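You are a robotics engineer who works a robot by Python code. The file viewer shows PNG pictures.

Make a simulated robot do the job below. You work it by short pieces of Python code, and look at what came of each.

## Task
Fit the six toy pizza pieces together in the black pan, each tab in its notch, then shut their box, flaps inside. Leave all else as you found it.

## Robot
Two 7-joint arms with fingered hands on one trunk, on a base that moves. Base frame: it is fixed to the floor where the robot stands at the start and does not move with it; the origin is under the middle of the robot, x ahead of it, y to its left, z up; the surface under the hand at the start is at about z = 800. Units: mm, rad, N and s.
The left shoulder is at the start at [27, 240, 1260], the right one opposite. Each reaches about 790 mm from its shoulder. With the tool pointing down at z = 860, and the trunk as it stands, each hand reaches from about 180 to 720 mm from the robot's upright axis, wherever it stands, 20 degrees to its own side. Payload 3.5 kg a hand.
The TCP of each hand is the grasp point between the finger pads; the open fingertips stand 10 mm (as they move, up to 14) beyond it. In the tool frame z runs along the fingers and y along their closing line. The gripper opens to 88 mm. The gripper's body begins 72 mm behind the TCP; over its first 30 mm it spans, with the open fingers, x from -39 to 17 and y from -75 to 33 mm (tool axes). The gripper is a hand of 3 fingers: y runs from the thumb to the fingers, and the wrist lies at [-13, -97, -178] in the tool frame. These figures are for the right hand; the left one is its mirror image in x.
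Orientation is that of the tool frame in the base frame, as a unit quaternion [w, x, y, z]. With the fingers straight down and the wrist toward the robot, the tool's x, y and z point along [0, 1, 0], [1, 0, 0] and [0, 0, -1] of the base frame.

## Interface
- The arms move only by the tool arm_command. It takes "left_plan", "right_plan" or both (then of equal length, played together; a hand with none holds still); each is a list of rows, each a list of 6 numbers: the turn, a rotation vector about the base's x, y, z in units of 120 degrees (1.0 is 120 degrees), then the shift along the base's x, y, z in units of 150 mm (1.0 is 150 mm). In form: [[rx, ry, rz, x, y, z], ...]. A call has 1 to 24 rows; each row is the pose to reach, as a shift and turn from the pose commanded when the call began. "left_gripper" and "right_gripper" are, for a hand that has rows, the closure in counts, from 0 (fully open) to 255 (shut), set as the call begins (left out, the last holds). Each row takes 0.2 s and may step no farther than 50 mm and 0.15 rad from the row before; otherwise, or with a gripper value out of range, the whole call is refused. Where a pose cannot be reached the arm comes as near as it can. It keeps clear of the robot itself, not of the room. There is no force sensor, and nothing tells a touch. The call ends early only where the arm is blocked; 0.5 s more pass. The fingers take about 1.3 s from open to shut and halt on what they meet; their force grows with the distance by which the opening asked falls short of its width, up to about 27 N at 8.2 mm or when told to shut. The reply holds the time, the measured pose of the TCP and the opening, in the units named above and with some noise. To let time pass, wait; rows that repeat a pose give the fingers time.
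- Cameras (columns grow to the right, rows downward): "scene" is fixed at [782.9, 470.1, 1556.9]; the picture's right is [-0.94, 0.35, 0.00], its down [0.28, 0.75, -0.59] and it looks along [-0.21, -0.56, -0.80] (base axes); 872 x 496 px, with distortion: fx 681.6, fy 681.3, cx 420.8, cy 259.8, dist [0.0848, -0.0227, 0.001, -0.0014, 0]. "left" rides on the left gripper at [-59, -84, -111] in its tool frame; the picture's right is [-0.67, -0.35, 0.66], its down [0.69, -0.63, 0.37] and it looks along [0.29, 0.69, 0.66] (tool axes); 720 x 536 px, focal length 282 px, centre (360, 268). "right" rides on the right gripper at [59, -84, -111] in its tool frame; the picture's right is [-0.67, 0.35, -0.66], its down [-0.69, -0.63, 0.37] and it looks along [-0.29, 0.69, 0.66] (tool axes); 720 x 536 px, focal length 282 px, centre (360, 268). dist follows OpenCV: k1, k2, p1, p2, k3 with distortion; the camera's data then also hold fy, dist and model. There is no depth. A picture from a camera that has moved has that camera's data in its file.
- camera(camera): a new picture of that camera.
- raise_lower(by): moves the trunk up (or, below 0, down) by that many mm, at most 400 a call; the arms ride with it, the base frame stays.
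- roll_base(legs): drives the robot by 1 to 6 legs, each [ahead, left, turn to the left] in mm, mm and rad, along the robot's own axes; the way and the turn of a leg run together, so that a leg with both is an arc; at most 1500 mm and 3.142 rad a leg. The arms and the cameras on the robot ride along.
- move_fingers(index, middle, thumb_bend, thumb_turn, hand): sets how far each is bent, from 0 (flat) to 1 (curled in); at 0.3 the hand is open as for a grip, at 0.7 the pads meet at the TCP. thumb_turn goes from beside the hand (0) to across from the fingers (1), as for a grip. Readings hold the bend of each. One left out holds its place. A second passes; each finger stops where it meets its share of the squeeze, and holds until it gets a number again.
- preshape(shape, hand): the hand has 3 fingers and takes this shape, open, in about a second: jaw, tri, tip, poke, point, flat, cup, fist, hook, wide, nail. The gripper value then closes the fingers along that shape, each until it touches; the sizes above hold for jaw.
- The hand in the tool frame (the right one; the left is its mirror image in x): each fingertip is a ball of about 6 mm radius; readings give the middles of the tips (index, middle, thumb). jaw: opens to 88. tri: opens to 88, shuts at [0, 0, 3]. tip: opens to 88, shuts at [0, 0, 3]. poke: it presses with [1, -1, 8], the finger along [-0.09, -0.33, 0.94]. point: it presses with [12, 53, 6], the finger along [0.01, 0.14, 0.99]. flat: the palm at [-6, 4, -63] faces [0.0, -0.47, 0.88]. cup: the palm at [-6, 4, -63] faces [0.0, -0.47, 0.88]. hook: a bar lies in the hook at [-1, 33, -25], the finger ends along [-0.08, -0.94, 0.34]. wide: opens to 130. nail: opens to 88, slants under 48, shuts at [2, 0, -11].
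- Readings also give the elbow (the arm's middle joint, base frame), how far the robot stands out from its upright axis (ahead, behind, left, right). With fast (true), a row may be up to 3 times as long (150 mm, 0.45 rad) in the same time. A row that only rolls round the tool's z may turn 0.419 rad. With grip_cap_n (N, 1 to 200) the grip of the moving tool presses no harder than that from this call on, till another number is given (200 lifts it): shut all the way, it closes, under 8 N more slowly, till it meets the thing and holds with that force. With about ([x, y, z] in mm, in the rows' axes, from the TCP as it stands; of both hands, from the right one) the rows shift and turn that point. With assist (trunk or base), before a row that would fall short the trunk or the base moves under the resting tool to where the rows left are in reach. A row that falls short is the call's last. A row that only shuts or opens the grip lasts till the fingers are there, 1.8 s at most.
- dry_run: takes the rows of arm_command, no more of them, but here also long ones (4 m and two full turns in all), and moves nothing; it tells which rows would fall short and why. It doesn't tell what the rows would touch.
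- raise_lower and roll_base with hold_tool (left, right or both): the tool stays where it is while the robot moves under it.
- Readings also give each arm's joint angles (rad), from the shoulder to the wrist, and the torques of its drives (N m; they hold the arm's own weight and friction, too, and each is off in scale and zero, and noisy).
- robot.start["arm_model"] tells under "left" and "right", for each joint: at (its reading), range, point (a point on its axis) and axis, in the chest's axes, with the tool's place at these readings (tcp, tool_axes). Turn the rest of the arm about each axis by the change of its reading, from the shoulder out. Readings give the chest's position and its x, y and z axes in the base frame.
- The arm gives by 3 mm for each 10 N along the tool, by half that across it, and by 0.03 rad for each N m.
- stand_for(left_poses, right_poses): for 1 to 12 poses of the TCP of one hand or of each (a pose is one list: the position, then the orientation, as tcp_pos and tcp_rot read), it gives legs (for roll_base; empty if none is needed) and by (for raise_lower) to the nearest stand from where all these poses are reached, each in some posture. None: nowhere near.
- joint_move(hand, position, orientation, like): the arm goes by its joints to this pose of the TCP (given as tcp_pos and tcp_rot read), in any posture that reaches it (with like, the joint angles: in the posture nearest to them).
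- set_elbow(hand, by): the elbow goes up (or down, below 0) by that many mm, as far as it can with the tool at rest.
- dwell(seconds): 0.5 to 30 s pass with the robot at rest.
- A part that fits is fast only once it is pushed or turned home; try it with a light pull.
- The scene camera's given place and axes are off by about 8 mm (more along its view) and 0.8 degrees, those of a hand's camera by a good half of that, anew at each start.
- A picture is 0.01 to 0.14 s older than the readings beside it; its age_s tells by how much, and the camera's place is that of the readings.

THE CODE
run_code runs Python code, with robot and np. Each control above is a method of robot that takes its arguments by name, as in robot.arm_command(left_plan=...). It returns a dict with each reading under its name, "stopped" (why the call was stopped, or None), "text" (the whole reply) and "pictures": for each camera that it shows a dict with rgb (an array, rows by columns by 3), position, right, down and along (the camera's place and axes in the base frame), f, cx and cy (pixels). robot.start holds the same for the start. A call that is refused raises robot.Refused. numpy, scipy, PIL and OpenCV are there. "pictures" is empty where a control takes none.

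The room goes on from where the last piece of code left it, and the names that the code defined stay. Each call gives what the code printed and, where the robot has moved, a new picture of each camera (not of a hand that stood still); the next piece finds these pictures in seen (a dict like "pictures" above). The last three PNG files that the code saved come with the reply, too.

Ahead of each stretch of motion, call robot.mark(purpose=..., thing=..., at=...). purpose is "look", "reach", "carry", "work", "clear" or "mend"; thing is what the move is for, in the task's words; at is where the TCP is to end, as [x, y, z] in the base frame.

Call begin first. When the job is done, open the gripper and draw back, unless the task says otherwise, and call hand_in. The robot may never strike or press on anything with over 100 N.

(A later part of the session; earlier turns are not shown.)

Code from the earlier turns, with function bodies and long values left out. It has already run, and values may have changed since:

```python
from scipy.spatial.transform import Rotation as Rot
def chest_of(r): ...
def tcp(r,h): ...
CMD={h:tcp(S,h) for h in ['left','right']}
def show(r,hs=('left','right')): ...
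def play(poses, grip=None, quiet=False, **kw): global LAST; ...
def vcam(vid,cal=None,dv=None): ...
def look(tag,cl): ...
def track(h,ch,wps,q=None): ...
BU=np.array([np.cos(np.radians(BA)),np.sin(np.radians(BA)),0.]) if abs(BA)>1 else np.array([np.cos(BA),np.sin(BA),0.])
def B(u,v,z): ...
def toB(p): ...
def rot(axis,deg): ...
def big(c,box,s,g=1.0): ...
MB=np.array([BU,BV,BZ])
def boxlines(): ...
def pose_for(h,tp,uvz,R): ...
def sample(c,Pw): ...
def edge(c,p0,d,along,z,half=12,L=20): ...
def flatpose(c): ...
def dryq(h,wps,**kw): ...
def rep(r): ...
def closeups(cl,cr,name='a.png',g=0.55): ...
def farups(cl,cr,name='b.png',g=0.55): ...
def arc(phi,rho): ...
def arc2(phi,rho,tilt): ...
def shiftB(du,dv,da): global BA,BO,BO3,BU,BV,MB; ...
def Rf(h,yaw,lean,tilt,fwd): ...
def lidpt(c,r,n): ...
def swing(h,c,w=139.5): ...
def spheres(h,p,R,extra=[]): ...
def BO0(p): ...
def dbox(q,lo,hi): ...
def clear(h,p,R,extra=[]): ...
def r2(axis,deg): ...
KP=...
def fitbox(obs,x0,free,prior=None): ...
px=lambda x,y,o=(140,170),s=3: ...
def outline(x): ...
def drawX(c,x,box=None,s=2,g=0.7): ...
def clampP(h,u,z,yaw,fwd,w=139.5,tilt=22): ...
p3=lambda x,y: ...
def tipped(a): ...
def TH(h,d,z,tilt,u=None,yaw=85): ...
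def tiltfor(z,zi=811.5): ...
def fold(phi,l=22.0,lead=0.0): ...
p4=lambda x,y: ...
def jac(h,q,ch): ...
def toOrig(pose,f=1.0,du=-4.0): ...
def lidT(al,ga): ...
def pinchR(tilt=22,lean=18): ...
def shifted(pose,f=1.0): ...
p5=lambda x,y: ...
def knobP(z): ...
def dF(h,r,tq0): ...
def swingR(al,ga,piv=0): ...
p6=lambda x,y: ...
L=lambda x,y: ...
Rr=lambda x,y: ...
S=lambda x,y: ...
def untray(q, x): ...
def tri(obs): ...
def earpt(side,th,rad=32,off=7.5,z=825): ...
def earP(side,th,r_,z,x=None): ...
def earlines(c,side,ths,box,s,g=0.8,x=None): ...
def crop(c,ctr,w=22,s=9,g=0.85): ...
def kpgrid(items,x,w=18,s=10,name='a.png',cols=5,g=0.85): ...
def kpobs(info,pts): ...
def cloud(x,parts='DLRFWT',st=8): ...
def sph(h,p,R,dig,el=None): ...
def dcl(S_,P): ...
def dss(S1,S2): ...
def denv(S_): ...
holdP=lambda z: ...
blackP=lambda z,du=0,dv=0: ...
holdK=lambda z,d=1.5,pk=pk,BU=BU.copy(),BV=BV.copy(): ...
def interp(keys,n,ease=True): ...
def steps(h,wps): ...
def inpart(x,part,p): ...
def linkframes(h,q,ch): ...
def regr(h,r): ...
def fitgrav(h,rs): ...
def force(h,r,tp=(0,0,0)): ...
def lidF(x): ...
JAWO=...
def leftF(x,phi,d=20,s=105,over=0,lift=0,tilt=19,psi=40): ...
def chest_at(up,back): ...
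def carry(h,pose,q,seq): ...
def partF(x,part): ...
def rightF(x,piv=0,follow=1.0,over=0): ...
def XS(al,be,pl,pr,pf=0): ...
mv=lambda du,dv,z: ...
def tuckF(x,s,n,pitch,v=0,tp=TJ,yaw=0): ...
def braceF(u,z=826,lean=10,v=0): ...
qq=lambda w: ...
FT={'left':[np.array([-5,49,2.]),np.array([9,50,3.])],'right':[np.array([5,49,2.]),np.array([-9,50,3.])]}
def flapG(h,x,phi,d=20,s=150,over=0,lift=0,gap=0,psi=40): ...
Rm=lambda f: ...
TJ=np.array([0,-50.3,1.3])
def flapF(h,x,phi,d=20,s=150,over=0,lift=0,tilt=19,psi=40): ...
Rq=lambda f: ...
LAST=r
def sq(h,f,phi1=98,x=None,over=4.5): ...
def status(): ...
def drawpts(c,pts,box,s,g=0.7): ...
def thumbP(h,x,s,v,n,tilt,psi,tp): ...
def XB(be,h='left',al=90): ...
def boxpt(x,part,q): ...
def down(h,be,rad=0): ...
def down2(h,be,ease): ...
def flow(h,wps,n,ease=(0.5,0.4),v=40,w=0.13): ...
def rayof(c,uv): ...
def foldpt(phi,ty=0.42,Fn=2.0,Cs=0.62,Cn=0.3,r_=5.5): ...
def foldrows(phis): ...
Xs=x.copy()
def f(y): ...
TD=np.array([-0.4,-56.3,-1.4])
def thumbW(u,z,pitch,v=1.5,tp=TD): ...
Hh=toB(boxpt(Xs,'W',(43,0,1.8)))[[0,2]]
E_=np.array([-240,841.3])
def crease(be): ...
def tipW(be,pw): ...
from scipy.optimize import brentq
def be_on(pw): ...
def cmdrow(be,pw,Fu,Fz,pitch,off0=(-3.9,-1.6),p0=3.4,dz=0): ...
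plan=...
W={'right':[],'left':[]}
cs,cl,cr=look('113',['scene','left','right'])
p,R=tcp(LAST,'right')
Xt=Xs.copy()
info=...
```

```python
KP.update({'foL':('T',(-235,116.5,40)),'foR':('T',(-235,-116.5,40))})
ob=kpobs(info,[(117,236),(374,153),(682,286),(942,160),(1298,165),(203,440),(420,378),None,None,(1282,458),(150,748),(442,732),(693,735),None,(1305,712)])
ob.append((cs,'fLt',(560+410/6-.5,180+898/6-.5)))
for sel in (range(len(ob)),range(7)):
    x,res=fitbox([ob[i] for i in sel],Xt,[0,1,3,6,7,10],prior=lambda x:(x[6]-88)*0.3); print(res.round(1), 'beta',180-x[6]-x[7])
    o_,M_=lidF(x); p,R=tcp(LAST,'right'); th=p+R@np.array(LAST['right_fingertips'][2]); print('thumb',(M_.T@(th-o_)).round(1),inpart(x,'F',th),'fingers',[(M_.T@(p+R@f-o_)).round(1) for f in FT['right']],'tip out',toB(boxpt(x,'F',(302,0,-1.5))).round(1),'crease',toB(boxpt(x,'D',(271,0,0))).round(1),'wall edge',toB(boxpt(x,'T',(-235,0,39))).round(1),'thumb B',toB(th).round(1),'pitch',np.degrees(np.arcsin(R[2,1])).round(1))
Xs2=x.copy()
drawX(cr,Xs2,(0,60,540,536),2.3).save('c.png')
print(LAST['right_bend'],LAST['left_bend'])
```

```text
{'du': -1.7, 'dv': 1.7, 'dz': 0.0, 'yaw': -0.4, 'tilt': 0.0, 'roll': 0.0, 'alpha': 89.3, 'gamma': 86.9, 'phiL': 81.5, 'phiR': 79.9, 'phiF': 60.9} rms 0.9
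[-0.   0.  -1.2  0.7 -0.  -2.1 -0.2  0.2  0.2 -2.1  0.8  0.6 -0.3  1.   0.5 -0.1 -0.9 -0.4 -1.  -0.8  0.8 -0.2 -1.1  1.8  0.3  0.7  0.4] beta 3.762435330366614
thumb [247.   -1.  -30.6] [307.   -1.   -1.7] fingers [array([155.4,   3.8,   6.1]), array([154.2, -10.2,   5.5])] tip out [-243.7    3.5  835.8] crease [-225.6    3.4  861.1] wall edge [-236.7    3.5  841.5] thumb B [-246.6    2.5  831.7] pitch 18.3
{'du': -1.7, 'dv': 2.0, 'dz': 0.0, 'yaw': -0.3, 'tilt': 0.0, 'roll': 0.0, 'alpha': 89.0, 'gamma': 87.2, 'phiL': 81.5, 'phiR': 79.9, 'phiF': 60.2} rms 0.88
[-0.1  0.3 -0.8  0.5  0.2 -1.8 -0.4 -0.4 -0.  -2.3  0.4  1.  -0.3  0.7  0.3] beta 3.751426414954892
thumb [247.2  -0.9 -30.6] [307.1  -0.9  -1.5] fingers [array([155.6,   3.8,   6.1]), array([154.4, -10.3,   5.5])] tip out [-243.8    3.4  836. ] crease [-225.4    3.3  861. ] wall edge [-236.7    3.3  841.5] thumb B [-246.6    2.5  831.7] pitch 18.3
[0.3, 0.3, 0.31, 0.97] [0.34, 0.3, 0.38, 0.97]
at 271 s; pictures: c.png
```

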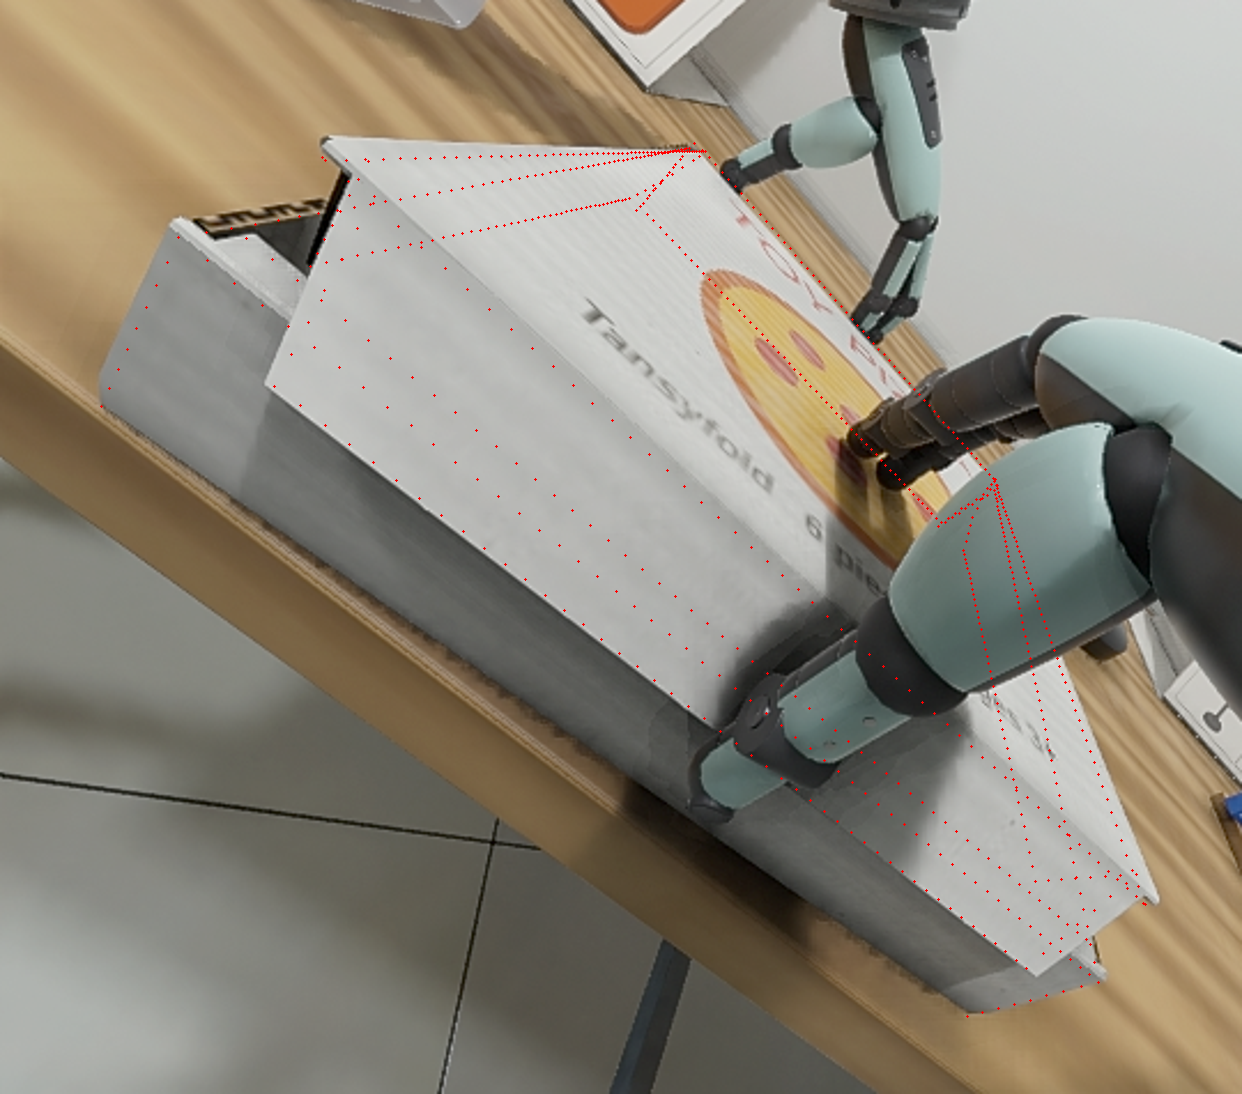

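```python
Xs=Xs2.copy(); Xs[6]=89.2; Xs[7]=180-89.2-3.75; Xs[10]=60.6
def XS(be,phi,x0=None):
    x=(Xs if x0 is None else x0).copy(); x[7]=180-x[6]-be; x[10]=phi; x[8]=x[9]=84; return x
p,R=tcp(LAST,'right'); tipc=boxpt(Xs,'F',(302,-1,-1.5)); TC=R.T@(tipc-p); print(TC.round(1))
pc,Rc=CMD['right']; DEF=pc+Rc@TC-tipc; print('offset',(MB@DEF).round(1))
def foldB(be,phi,pitch,k=1.0):
    c=toB(boxpt(XS(be,phi),'F',(302,-1,-1.5))+k*DEF); return thumbW(c[0],c[2],pitch,c[1],TC)
P0=foldB(3.75,60.6,19.5); print((P0[0]-pc).round(2),np.degrees(Rot.from_matrix(P0[1]@Rc.T).as_rotvec()).round(2))
plan=[(4.9,60.5,19.3,1),(6.8,61,18.8,1),(8.7,63.5,18.3,1),(10.2,69,18,1),(11.2,77,18,1),(11.6,87,19,.95),(11.6,97,20.5,.95),(11.6,107,23,.95),(11.6,114,25.5,.95)]
W={'right':[foldB(*a) for a in plan]}
for a,P in zip(plan,W['right']):
    x=XS(a[0],a[1]); o_,M_=lidF(x); pa=P[0]-a[3]*DEF
    S_=sph('right',pa,P[1],JAWO); th=toB(pa+P[1]@np.array([-0.4,-49.6,1.7]))
    print(a,'thumb',th.round(1),'to wall',round(dbox(th,(-238.4,-100,800),(-227,100,843))-6,1),'fingers n',[round((M_.T@(pa+P[1]@f-o_))[2],1) for f in FT['right']],dcl(S_[7:],cloud(x,'DFT',2)))
print(steps('right',W['right']),dryq('right',W['right'])); print(track('right',chest_of(LAST),W['right'],LAST['right_joint angles'])[-1])
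```

```text
[ -0.5 -45.6  -1.3]
offset [ 4.4 -1.4 -0.4]
[0. 0. 0.] [0. 0. 0.]
(4.9, 60.5, 19.3, 1) thumb [-246.7    2.5  836.7] to wall 2.3 fingers n [np.float64(9.5), np.float64(9.0)] {'D': 22, 'F': 9, 'T': 11}
(6.8, 61, 18.8, 1) thumb [-246.5    2.5  844.7] to wall 2.2 fingers n [np.float64(11.5), np.float64(11.0)] {'D': 23, 'F': 9, 'T': 17}
(8.7, 63.5, 18.3, 1) thumb [-245.2    2.5  852. ] to wall 5.2 fingers n [np.float64(12.9), np.float64(12.5)] {'D': 22, 'F': 9, 'T': 22}
(10.2, 69, 18, 1) thumb [-242.4    2.5  856.6] to wall 8.2 fingers n [np.float64(13.4), np.float64(13.0)] {'D': 21, 'F': 8, 'T': 26}
(11.2, 77, 18, 1) thumb [-238.4    2.5  858.6] to wall 9.6 fingers n [np.float64(13.4), np.float64(13.0)] {'D': 17, 'F': 7, 'T': 27}
(11.6, 87, 19, 0.95) thumb [-233.2    2.4  858.1] to wall 9.1 fingers n [np.float64(14.4), np.float64(14.1)] {'D': 13, 'F': 6, 'T': 26}
(11.6, 97, 20.5, 0.95) thumb [-227.8    2.4  856.9] to wall 7.9 fingers n [np.float64(16.5), np.float64(16.2)] {'D': 8, 'F': 4, 'T': 25}
(11.6, 107, 23, 0.95) thumb [-222.2    2.4  856.6] to wall 8.4 fingers n [np.float64(20.9), np.float64(20.6)] {'D': 4, 'F': 2, 'T': 24}
(11.6, 114, 25.5, 0.95) thumb [-218.2    2.3  856.9] to wall 10.4 fingers n [np.float64(25.5), np.float64(25.3)] {'D': 2, 'F': 1, 'T': 24}
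(np.float64(7.6), np.float64(0.044)) every row is in reach
(np.float64(0.0), array([ 1.38,  0.6 , -1.59,  2.19,  0.87, -2.18,  2.65]), array([ 318., -219., 1062.]))
at 273 s; pictures: scene
```

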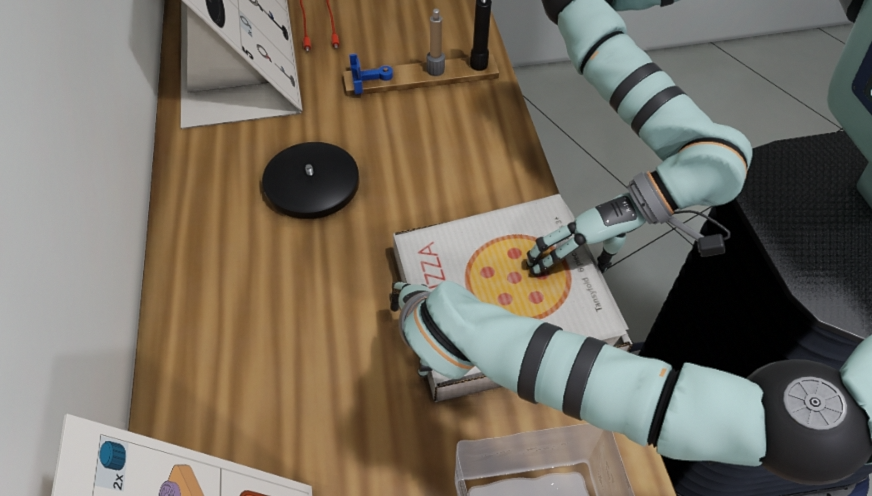

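```python
cs,cl,cr=look('114',['scene','left','right'])
print({k:(np.round(cr['reply'][k],1) if not isinstance(cr['reply'][k],(str,dict,type(None))) else '') for k in cr['reply'] if 'tip' in k or 'bend' in k or 'tcp_pos' in k} if isinstance(cr['reply'],dict) else cr['reply'])
drawX(cs,Xs,(330,100,760,496),2.4,0.9).save('a.png')
drawX(cl,Xs,(200,100,720,536),2.2).save('b.png')
drawX(cr,Xs,(0,60,540,536),2.3).save('c.png')
for a,b in (('l113','l114'),('r113','r114')): print((vcam(b)['position']-vcam(a)['position']).round(1))
```

```text
{}
[-0.7 -1.3 -0.1]
[ 1.1 -1.3 -0. ]
at 276 s; pictures: a.png, b.png, c.png
```

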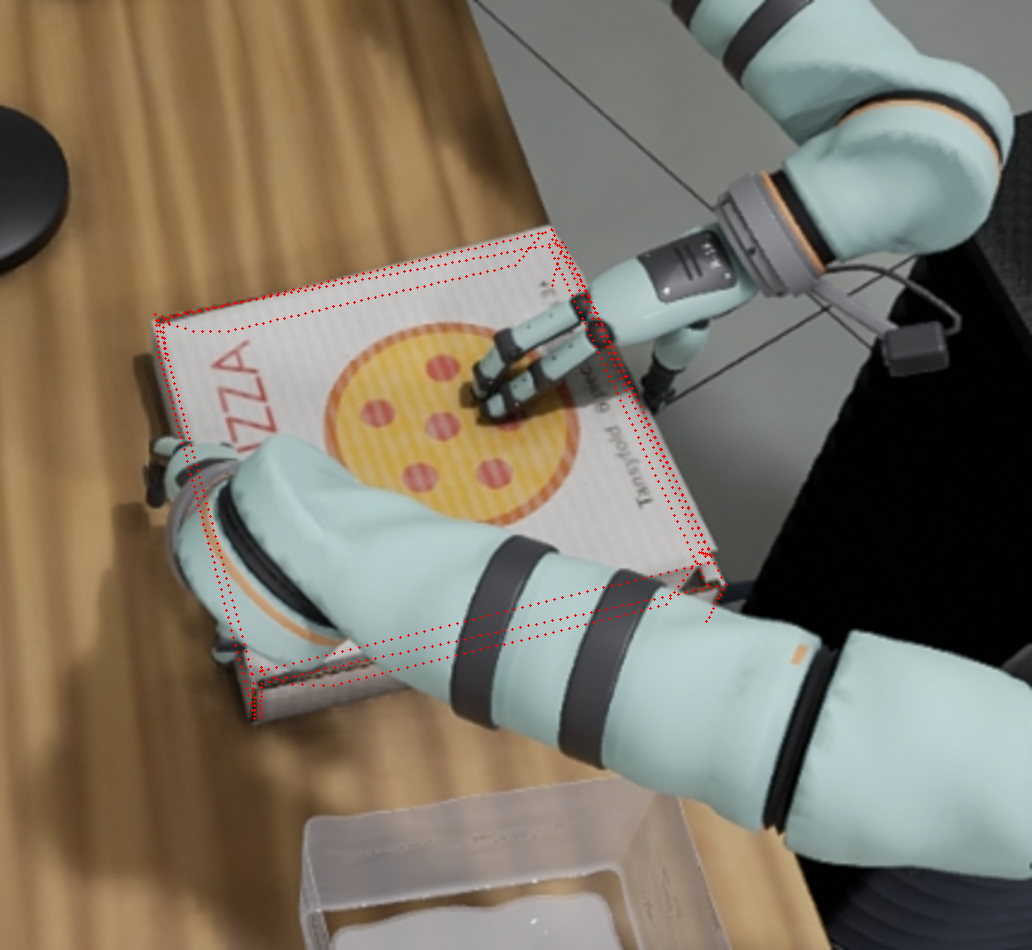

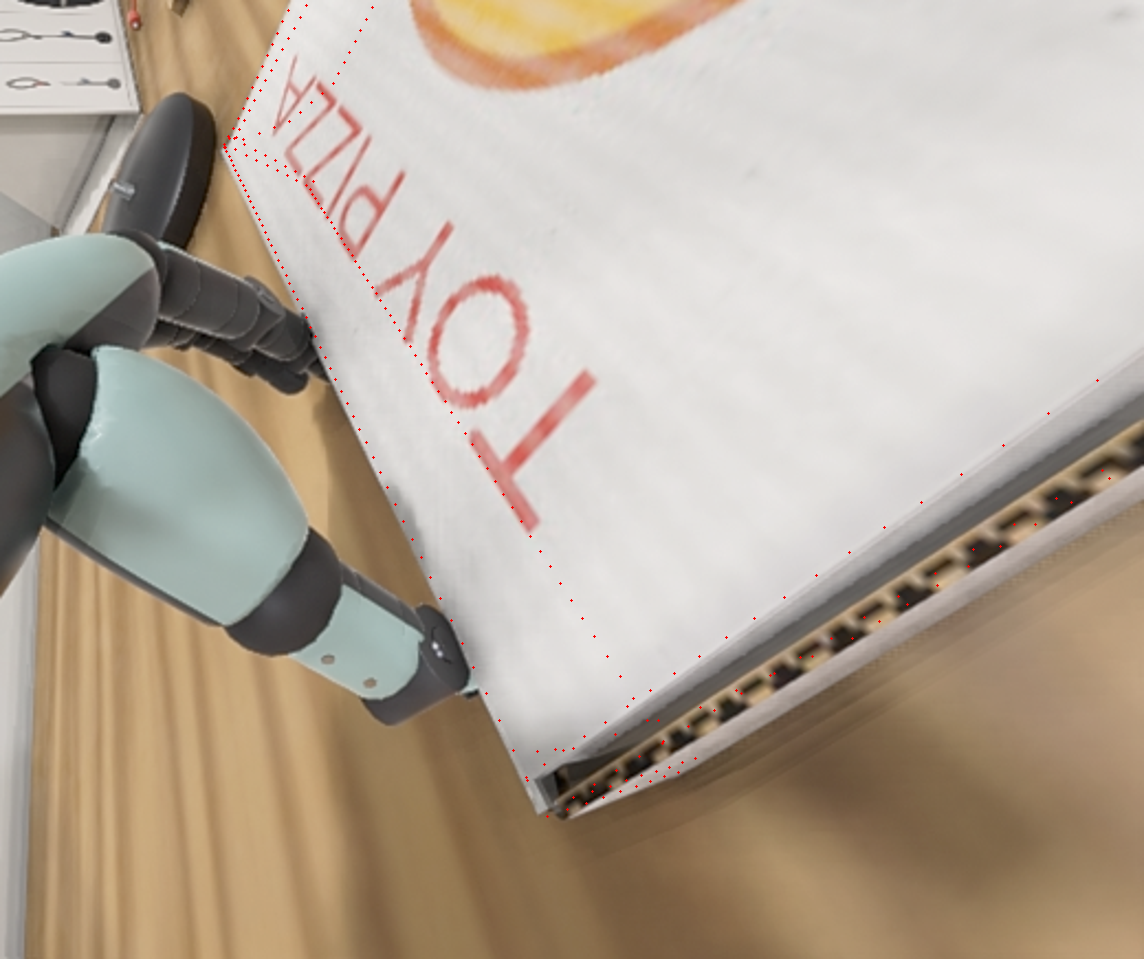

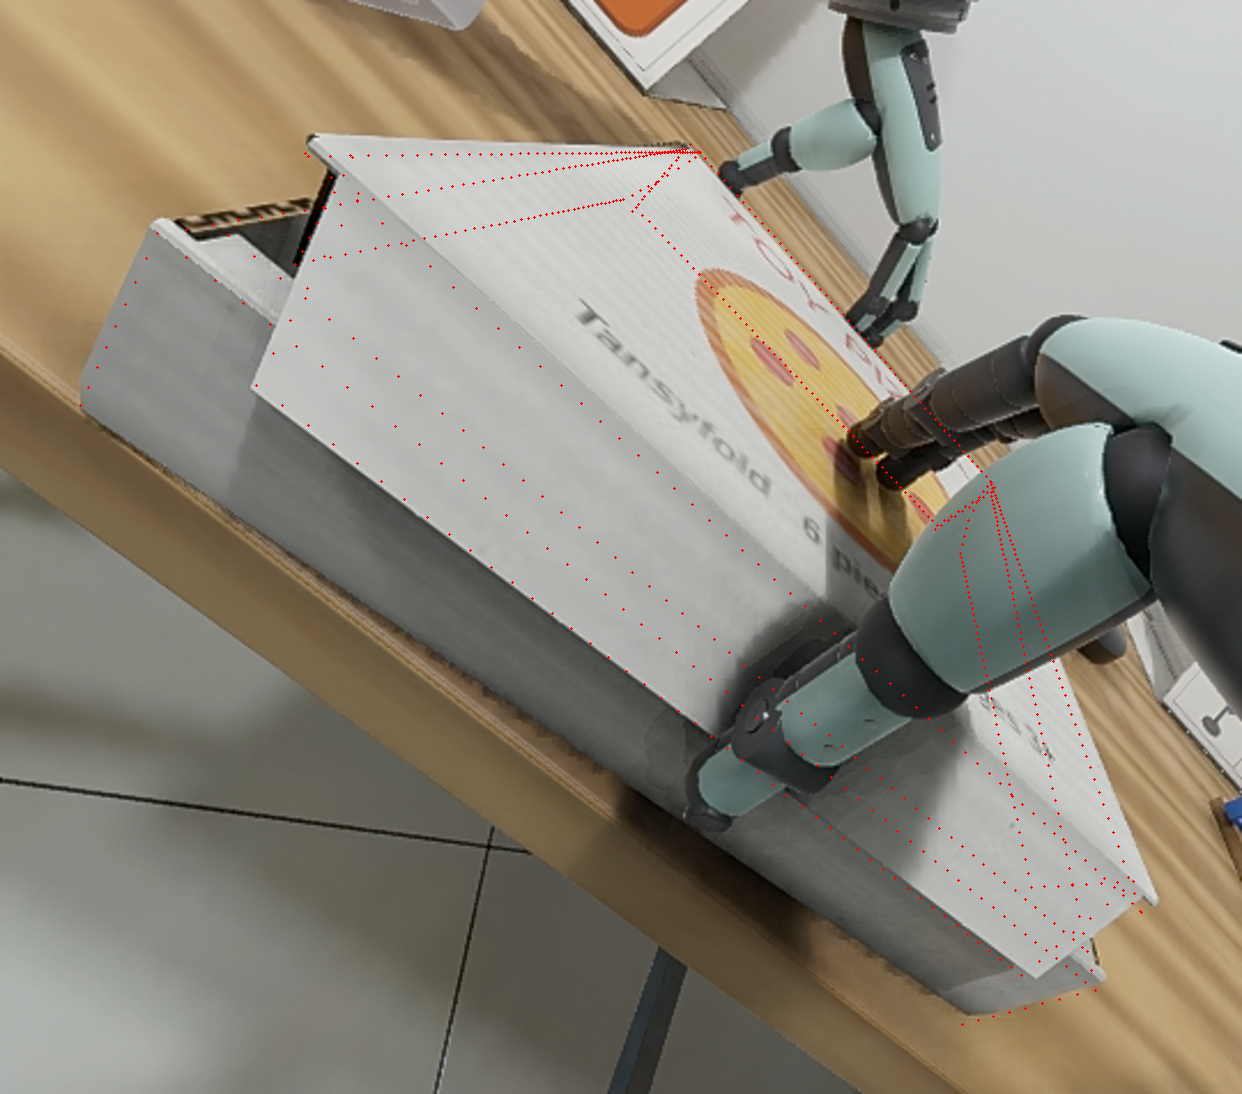

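```python
robot.mark(purpose='work',thing='front flap of the pizza box',at=[float(a) for a in W['right'][-1][0].round()])
r=play(W); show(r,['left'])
print('right',force('right',LAST,LAST['right_fingertips'][2])[0],'left',force('left',LAST,(-14,52,-15))[0])
cs,cl,cr=look('115',['scene','left','right'])
p,R=tcp(LAST,'right'); print(toB(p+R@np.array(LAST['right_fingertips'][2])).round(1))
Xt=XS(11.6,114)
drawX(cs,Xt,(330,100,760,496),2.4,0.9).save('a.png')
drawX(cl,Xt,(200,100,720,536),1.6).save('b.png')
drawX(cr,Xt,(0,60,540,536),2.3).save('c.png')
```

```text
t 277.8 stopped None
right [454.8  52.2 879.8] err [-6.29  2.35  0.4 ] [-0.06  0.54 -0.02] open 83.0 tips [[5.9, 49.0, 2.0], [-8.6, 49.9, 3.2], [-0.4, -49.6, 1.7]] q [1.368, 0.59, -1.569, 2.208, 0.892, -2.217, 2.651] tq [12.71, 8.9, 4.33, -3.28, -1.58, -1.62, 0.25] elbow [312.4, -214.2, 1059.2]
t 277.8 stopped None
left [652.4  72.1 831.1] err [4.19 0.85 1.13] [-0.19  0.02  1.42] open 84.4 tips [[-3.4, 39.7, 4.4], [9.2, 50.1, 2.7], [-0.2, -50.0, 1.5]] q [1.379, 0.513, -1.199, 0.915, 2.103, -1.026, -0.805] tq [7.57, -0.2, 3.25, 4.14, 1.75, -1.69, -0.05] elbow [434.0, 365.7, 1064.5]
right [13.8  0.3 -4.8] left [-14.8  -4.4  -3.9]
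[-220.8    2.5  857.3]
at 278 s; pictures: scene, right, left, a.png, b.png, c.png
```

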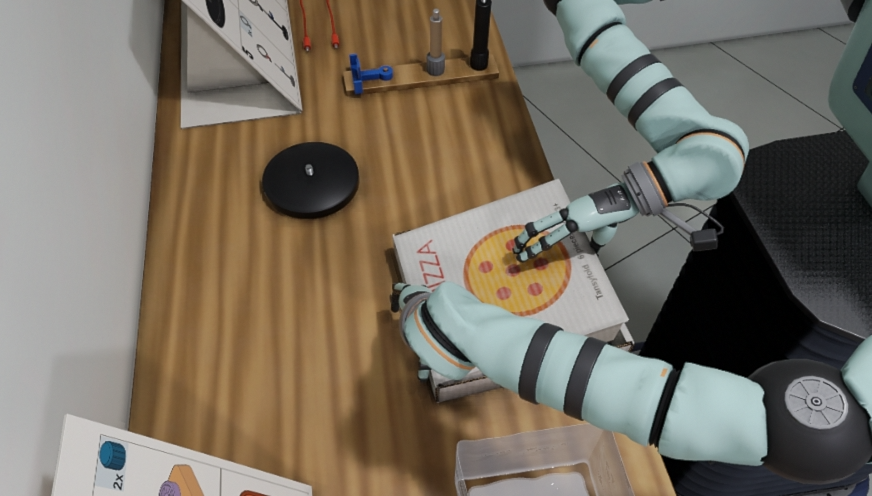

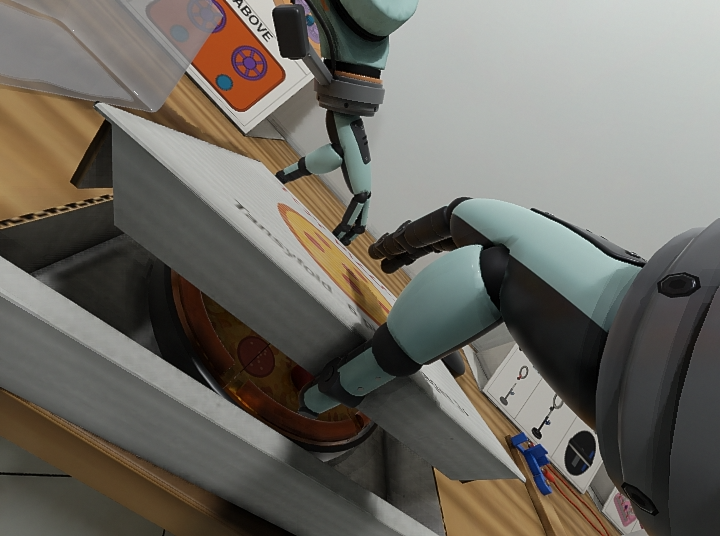

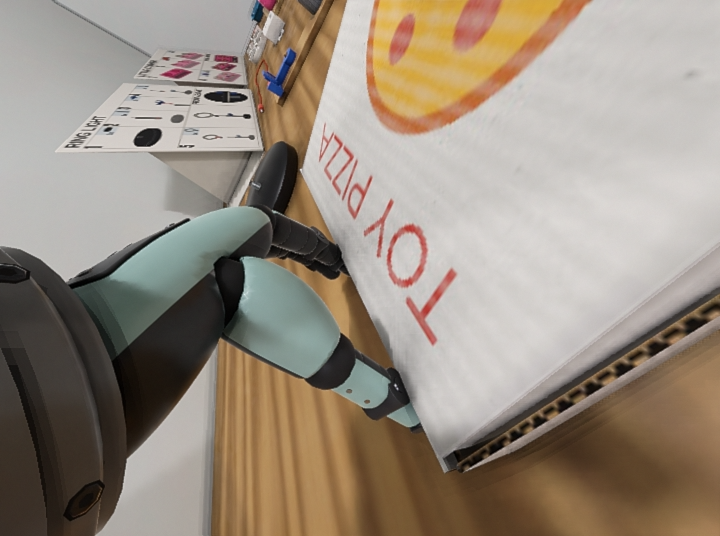

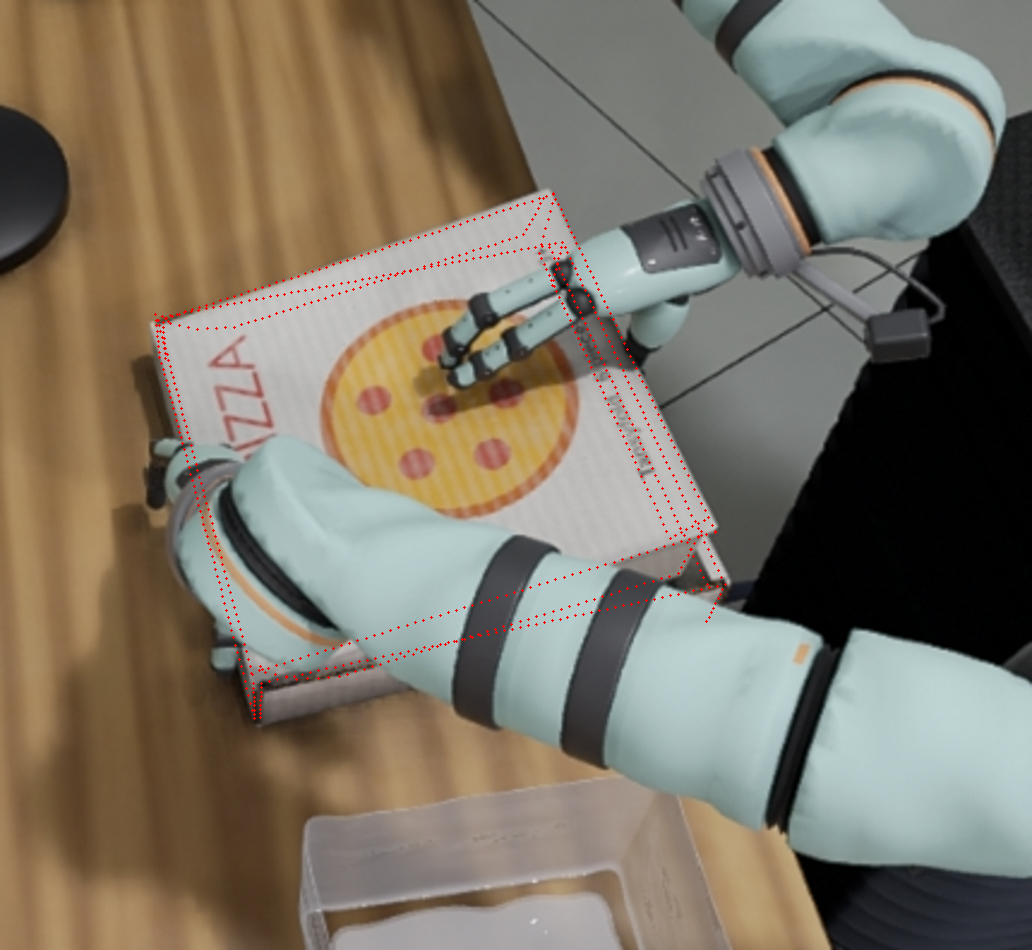

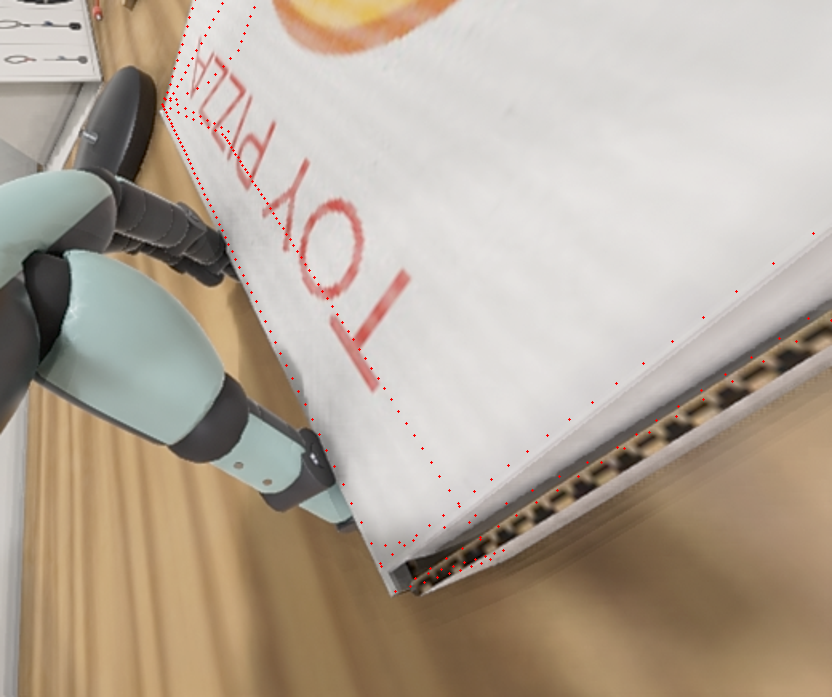

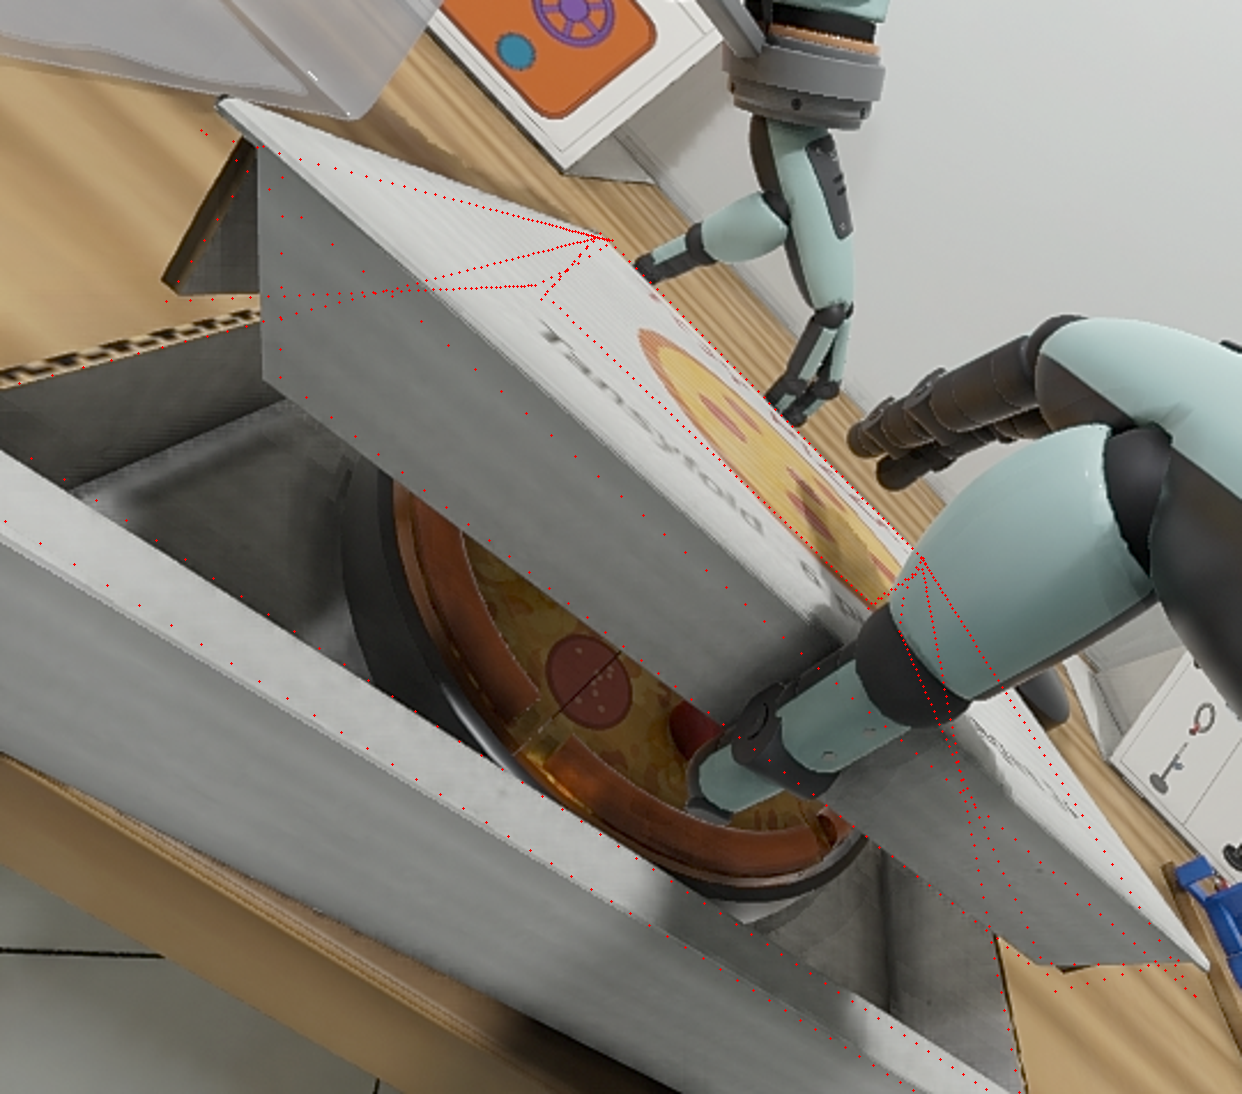

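```python
Xt=XS(11.9,109); Xt[1]+=4; Xt[3]+=1.2
info=kpgrid([(cr,'fLt'),(cr,'fRt'),(cr,'dLt'),(cr,'dRt'),(cr,'wLt'),(cs,'dLt'),(cs,'dRt'),(cs,'wRt'),(cs,'foL'),(cl,'wRt')],Xt,w=16,s=9,cols=5)
big(cr,(270,310,390,430),8,0.6).save('b.png')
```

```text
at 278 s; pictures: a.png, b.png
```

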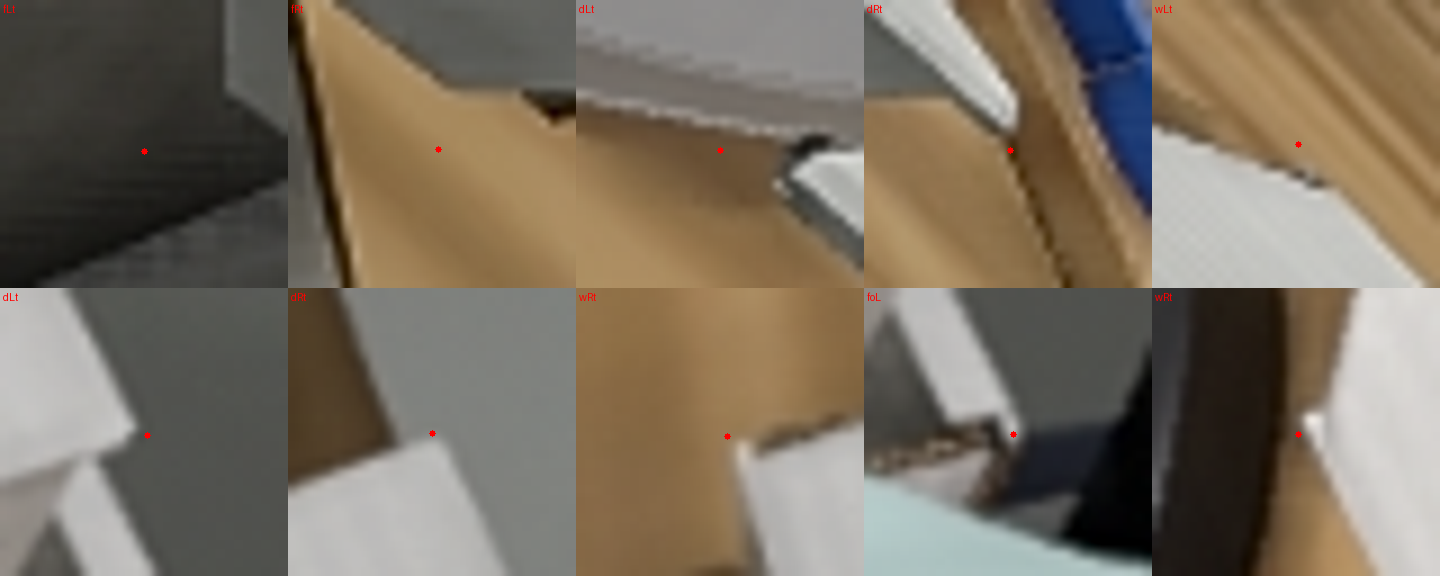

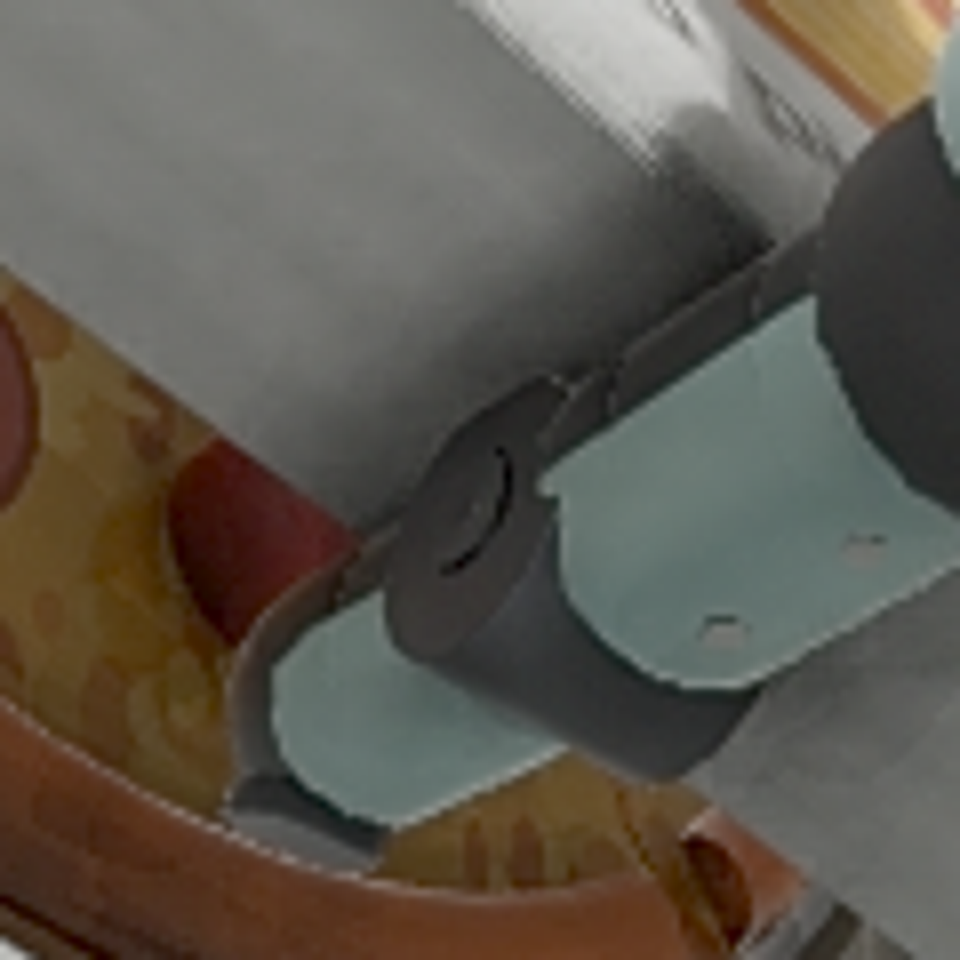

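```python
ob=kpobs(info,[(225,90),(445,88),(785,172),(1017,128),None,(138,428),(445,438),(738,444),(1020,432),(1308,412)])
x,res=fitbox(ob,Xt,[0,1,3,6,7,10],prior=lambda x:(x[6]-88)*0.3); print(res.round(1), 'beta',180-x[6]-x[7])
o_,M_=lidF(x); p,R=tcp(LAST,'right'); th=p+R@np.array(LAST['right_fingertips'][2]); print('thumb',(M_.T@(th-o_)).round(1),inpart(x,'F',th),'fingers',[(M_.T@(p+R@f-o_)).round(1) for f in FT['right']],'tip out',toB(boxpt(x,'F',(302,0,-1.5))).round(1),'crease',toB(boxpt(x,'D',(271,0,0))).round(1),'wall edge',toB(boxpt(x,'T',(-235,0,39))).round(1),'thumb B',toB(th).round(1),'pitch',np.degrees(np.arcsin(R[2,1])).round(1))
Xs3=x.copy()
for uv in ((0,447),(330,655),(500,765),(830,970),(1010,1088)):
    a,d=rayof(cr,(uv[0]/2.3,60+uv[1]/2.3)); t=(842.6-a[2])/d[2]; print(toB(a+t*d).round(1),inpart(x,'T',a+t*d))
for uv in ((0,540),(330,735),(600,897),(900,1075)):
    a,d=rayof(cr,(uv[0]/2.3,60+uv[1]/2.3)); t=(842-a[2])/d[2]; print('outer',toB(a+t*d).round(1),inpart(x,'T',a+t*d))
drawX(cr,Xs3,(0,60,540,536),2.3).save('c.png')
```

```text
{'du': -3.1, 'dv': 4.9, 'dz': 0.0, 'yaw': 0.6, 'tilt': 0.0, 'roll': 0.0, 'alpha': 85.9, 'gamma': 81.9, 'phiL': 84.0, 'phiR': 84.0, 'phiF': 112.8} rms 1.49
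[ 1.1  1.2 -0.6  0.7 -0.4 -4.6  0.1  0.6 -0.2  0.8 -1.7 -0.8 -1.6 -1.3 -0.1  0.2 -1.3  2.4 -0.6] beta 12.132464574704045
thumb [221.3  -0.2 -35.9] [306.7  -0.2  -7.7] fingers [array([142.3,   2.9,  23.3]), array([141.3, -11.1,  23.1])] tip out [-215.5    2.8  863.1] crease [-219.8    2.8  893.9] wall edge [-238.1    2.6  841.5] thumb B [-220.8    2.5  857.3] pitch 25.0
[-230.6  110.   842.6] [-226.4  107.4   40.1]
[-229.7   65.1  842.6] [-226.    62.4   40.1]
[-229.5   34.8  842.6] [-226.1   32.2   40.1]
[-227.5  -44.5  842.6] [-224.9  -47.2   40.1]
[-227.2 -106.2  842.6] [-225.2 -108.9   40.1]
outer [-239.6   99.8  842. ] [-235.5   97.2   39.5]
outer [-238.9   57.4  842. ] [-235.3   54.9   39.5]
outer [-238.4    9.7  842. ] [-235.3    7.1   39.5]
outer [-237.4  -66.1  842. ] [-235.   -68.7   39.5]
at 278 s; pictures: c.png
```

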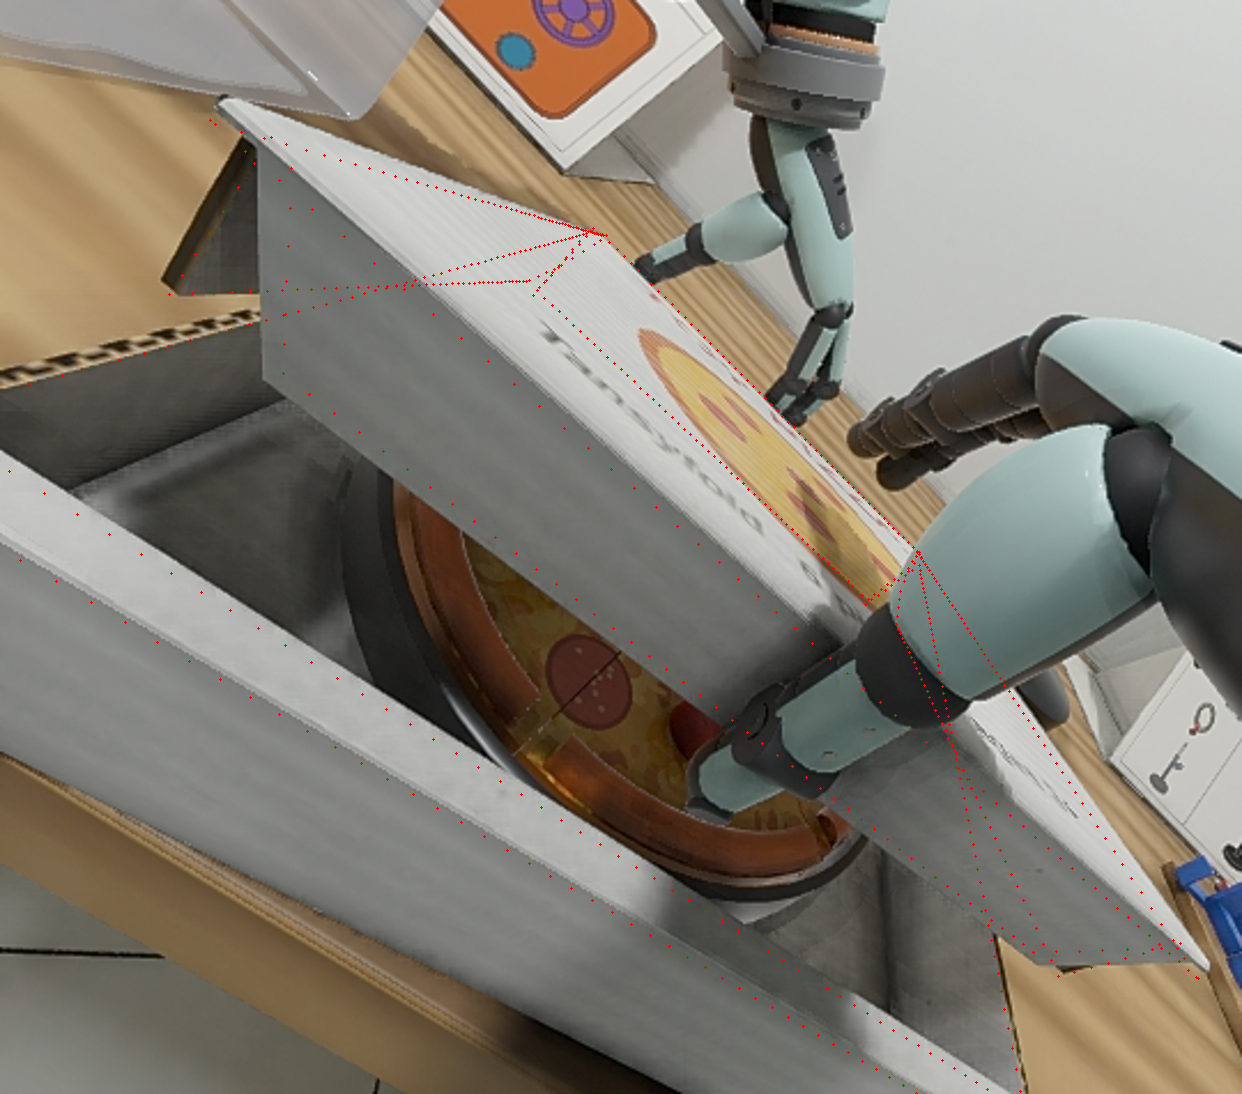

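```python
Xs=Xs3.copy(); hc=boxpt(Xs,'D',(271,0,0)); o_,M_=lidF(Xs); axv=M_[:,1]
p,R=tcp(LAST,'right'); pc,Rc=CMD['right']; tipc=boxpt(Xs,'F',(302,0,-1.5)); TC=R.T@(tipc-p); DEF=pc+Rc@TC-tipc; print(TC.round(1),(MB@DEF).round(1))
def overf(dphi,dp,extra):
    x=Xs.copy(); x[10]+=dphi; c=boxpt(x,'F',(302,0,-1.5))+DEF+extra*BU
    R2=rot(axv,dp)@Rc
    if R2[2,1]<Rc[2,1] and dp>0: R2=rot(axv,-dp)@Rc
    return (c-R2@TC,R2),x
plan=[(3,2.5,0.1),(9,7.5,0.6),(15,12.7,1.3),(21,18,2.2),(25,21.5,3.0),(27,23.5,3.5)]
W={'right':[overf(*a)[0] for a in plan]}
tr=track('right',chest_of(LAST),W['right'],LAST['right_joint angles'])
for a,t in zip(plan,tr):
    P,x=overf(*a); S_=sph('right',P[0]-DEF,P[1],JAWO,t[2]); print(a,t,toB(P[0]+P[1]@TJ-DEF).round(1),round(np.degrees(np.arcsin(P[1][2,1])),1),dcl(S_[7:],cloud(x,'DFT',3)),denv(S_),(P[0]+P[1]@np.array([-13,-97,-178])).round())
print(steps('right',W['right']),dryq('right',W['right']))
```

```text
[ -0.  -42.4  -1.4] [ 6.7 -1.5 -0.8]
(3, 2.5, 0.1) (np.float64(0.0), array([ 1.37,  0.59, -1.6 ,  2.18,  0.82, -2.2 ,  2.66]), array([ 315., -218., 1059.])) [-219.6    3.   857.3] 28.0 {'D': 5, 'F': 5, 'T': 24} {'table': 51} [293.  60. 993.]
(9, 7.5, 0.6) (np.float64(0.0), array([ 1.35,  0.58, -1.63,  2.18,  0.75, -2.26,  2.7 ]), array([ 313., -216., 1052.])) [-215.4    3.   857.6] 33.0 {'D': 4, 'F': 4, 'T': 24} {'table': 51} [285.  61. 982.]
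(15, 12.7, 1.3) (np.float64(0.0), array([ 1.33,  0.56, -1.66,  2.17,  0.67, -2.33,  2.74]), array([ 311., -214., 1044.])) [-211.     3.   858.3] 38.2 {'D': 3, 'F': 3, 'T': 25} {'table': 52} [279.  62. 970.]
(21, 18, 2.2) (np.float64(0.0), array([ 1.31,  0.55, -1.69,  2.16,  0.59, -2.38,  2.77]), array([ 309., -211., 1036.])) [-206.5    3.1  859.3] 43.5 {'D': 2, 'F': 2, 'T': 26} {'table': 53} [274.  62. 956.]
(25, 21.5, 3.0) (np.float64(0.0), array([ 1.3 ,  0.54, -1.71,  2.14,  0.53, -2.42,  2.8 ]), array([ 308., -209., 1031.])) [-203.4    3.1  860.2] 47.0 {'D': 1, 'F': 1, 'T': 27} {'table': 54} [271.  63. 947.]
(27, 23.5, 3.5) (np.float64(0.001), array([ 1.29,  0.53, -1.72,  2.13,  0.5 , -2.44,  2.81]), array([ 307., -208., 1029.])) [-201.7    3.1  860.7] 49.0 {'D': 1, 'F': 1, 'T': 27} {'table': 54} [270.  63. 942.]
(np.float64(4.7), np.float64(0.093)) every row is in reach
at 278 s; pictures: scene
```

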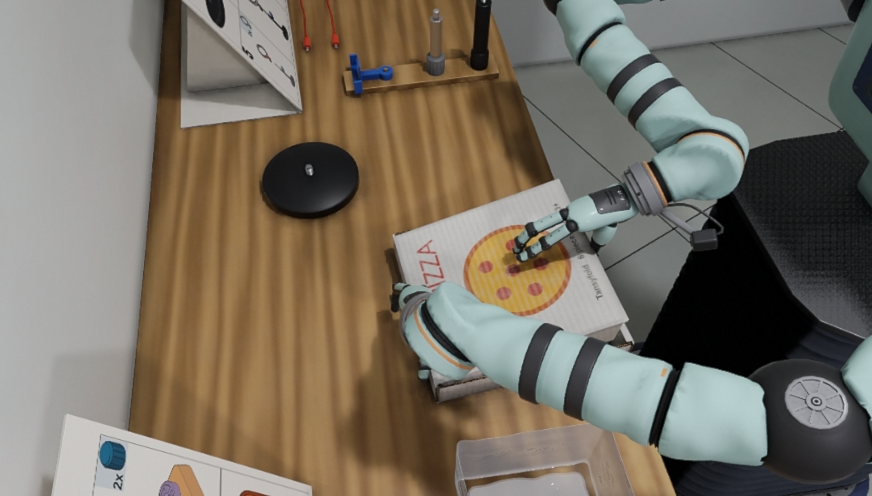

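```python
robot.mark(purpose='work',thing='front flap of the pizza box',at=[float(a) for a in W['right'][-1][0].round()])
r=play(W); show(r,['left'])
print('right',force('right',LAST,LAST['right_fingertips'][2])[0],'left',force('left',LAST,(-14,45,-15))[0])
cs,cl,cr=look('116',['scene','left','right'])
p,R=tcp(LAST,'right'); print(toB(p+R@np.array(LAST['right_fingertips'][2])).round(1))
Xt=XS(12.1,139)
drawX(cs,Xt,(330,100,760,496),2.4,0.9).save('a.png')
drawX(cr,Xt,(0,0,620,536),2.0,0.6).save('c.png')
```

```text
t 279.5 stopped None
right [467.2  51.4 898.9] err [-0.82  2.38  0.13] [-0.14  0.05  0.04] open 83.1 tips [[5.9, 49.0, 2.0], [-8.6, 49.9, 3.2], [0.7, -40.9, 3.3]] q [1.133, 0.538, -1.571, 2.149, 0.293, -2.32, 2.55] tq [10.03, 4.24, 3.19, 1.87, -0.29, -0.37, 0.1] elbow [280.6, -218.1, 988.3]
t 279.5 stopped None
left [648.3  72.3 830.5] err [0.09 1.05 0.53] [-0.12  0.01  0.63] open 79.1 tips [[-11.4, 42.4, 2.3], [9.2, 50.1, 2.7], [0.5, -51.0, 1.1]] q [1.377, 0.52, -1.201, 0.935, 2.101, -1.028, -0.805] tq [9.5, 4.71, 5.77, 1.62, 0.49, -0.43, -0.08] elbow [434.9, 367.3, 1059.4]
right [ 1.5 -0.  -1.5] left [-3.9 -0.8 -1.9]
[-188.5    4.3  865.9]
at 280 s; pictures: scene, right, left, a.png, c.png
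```

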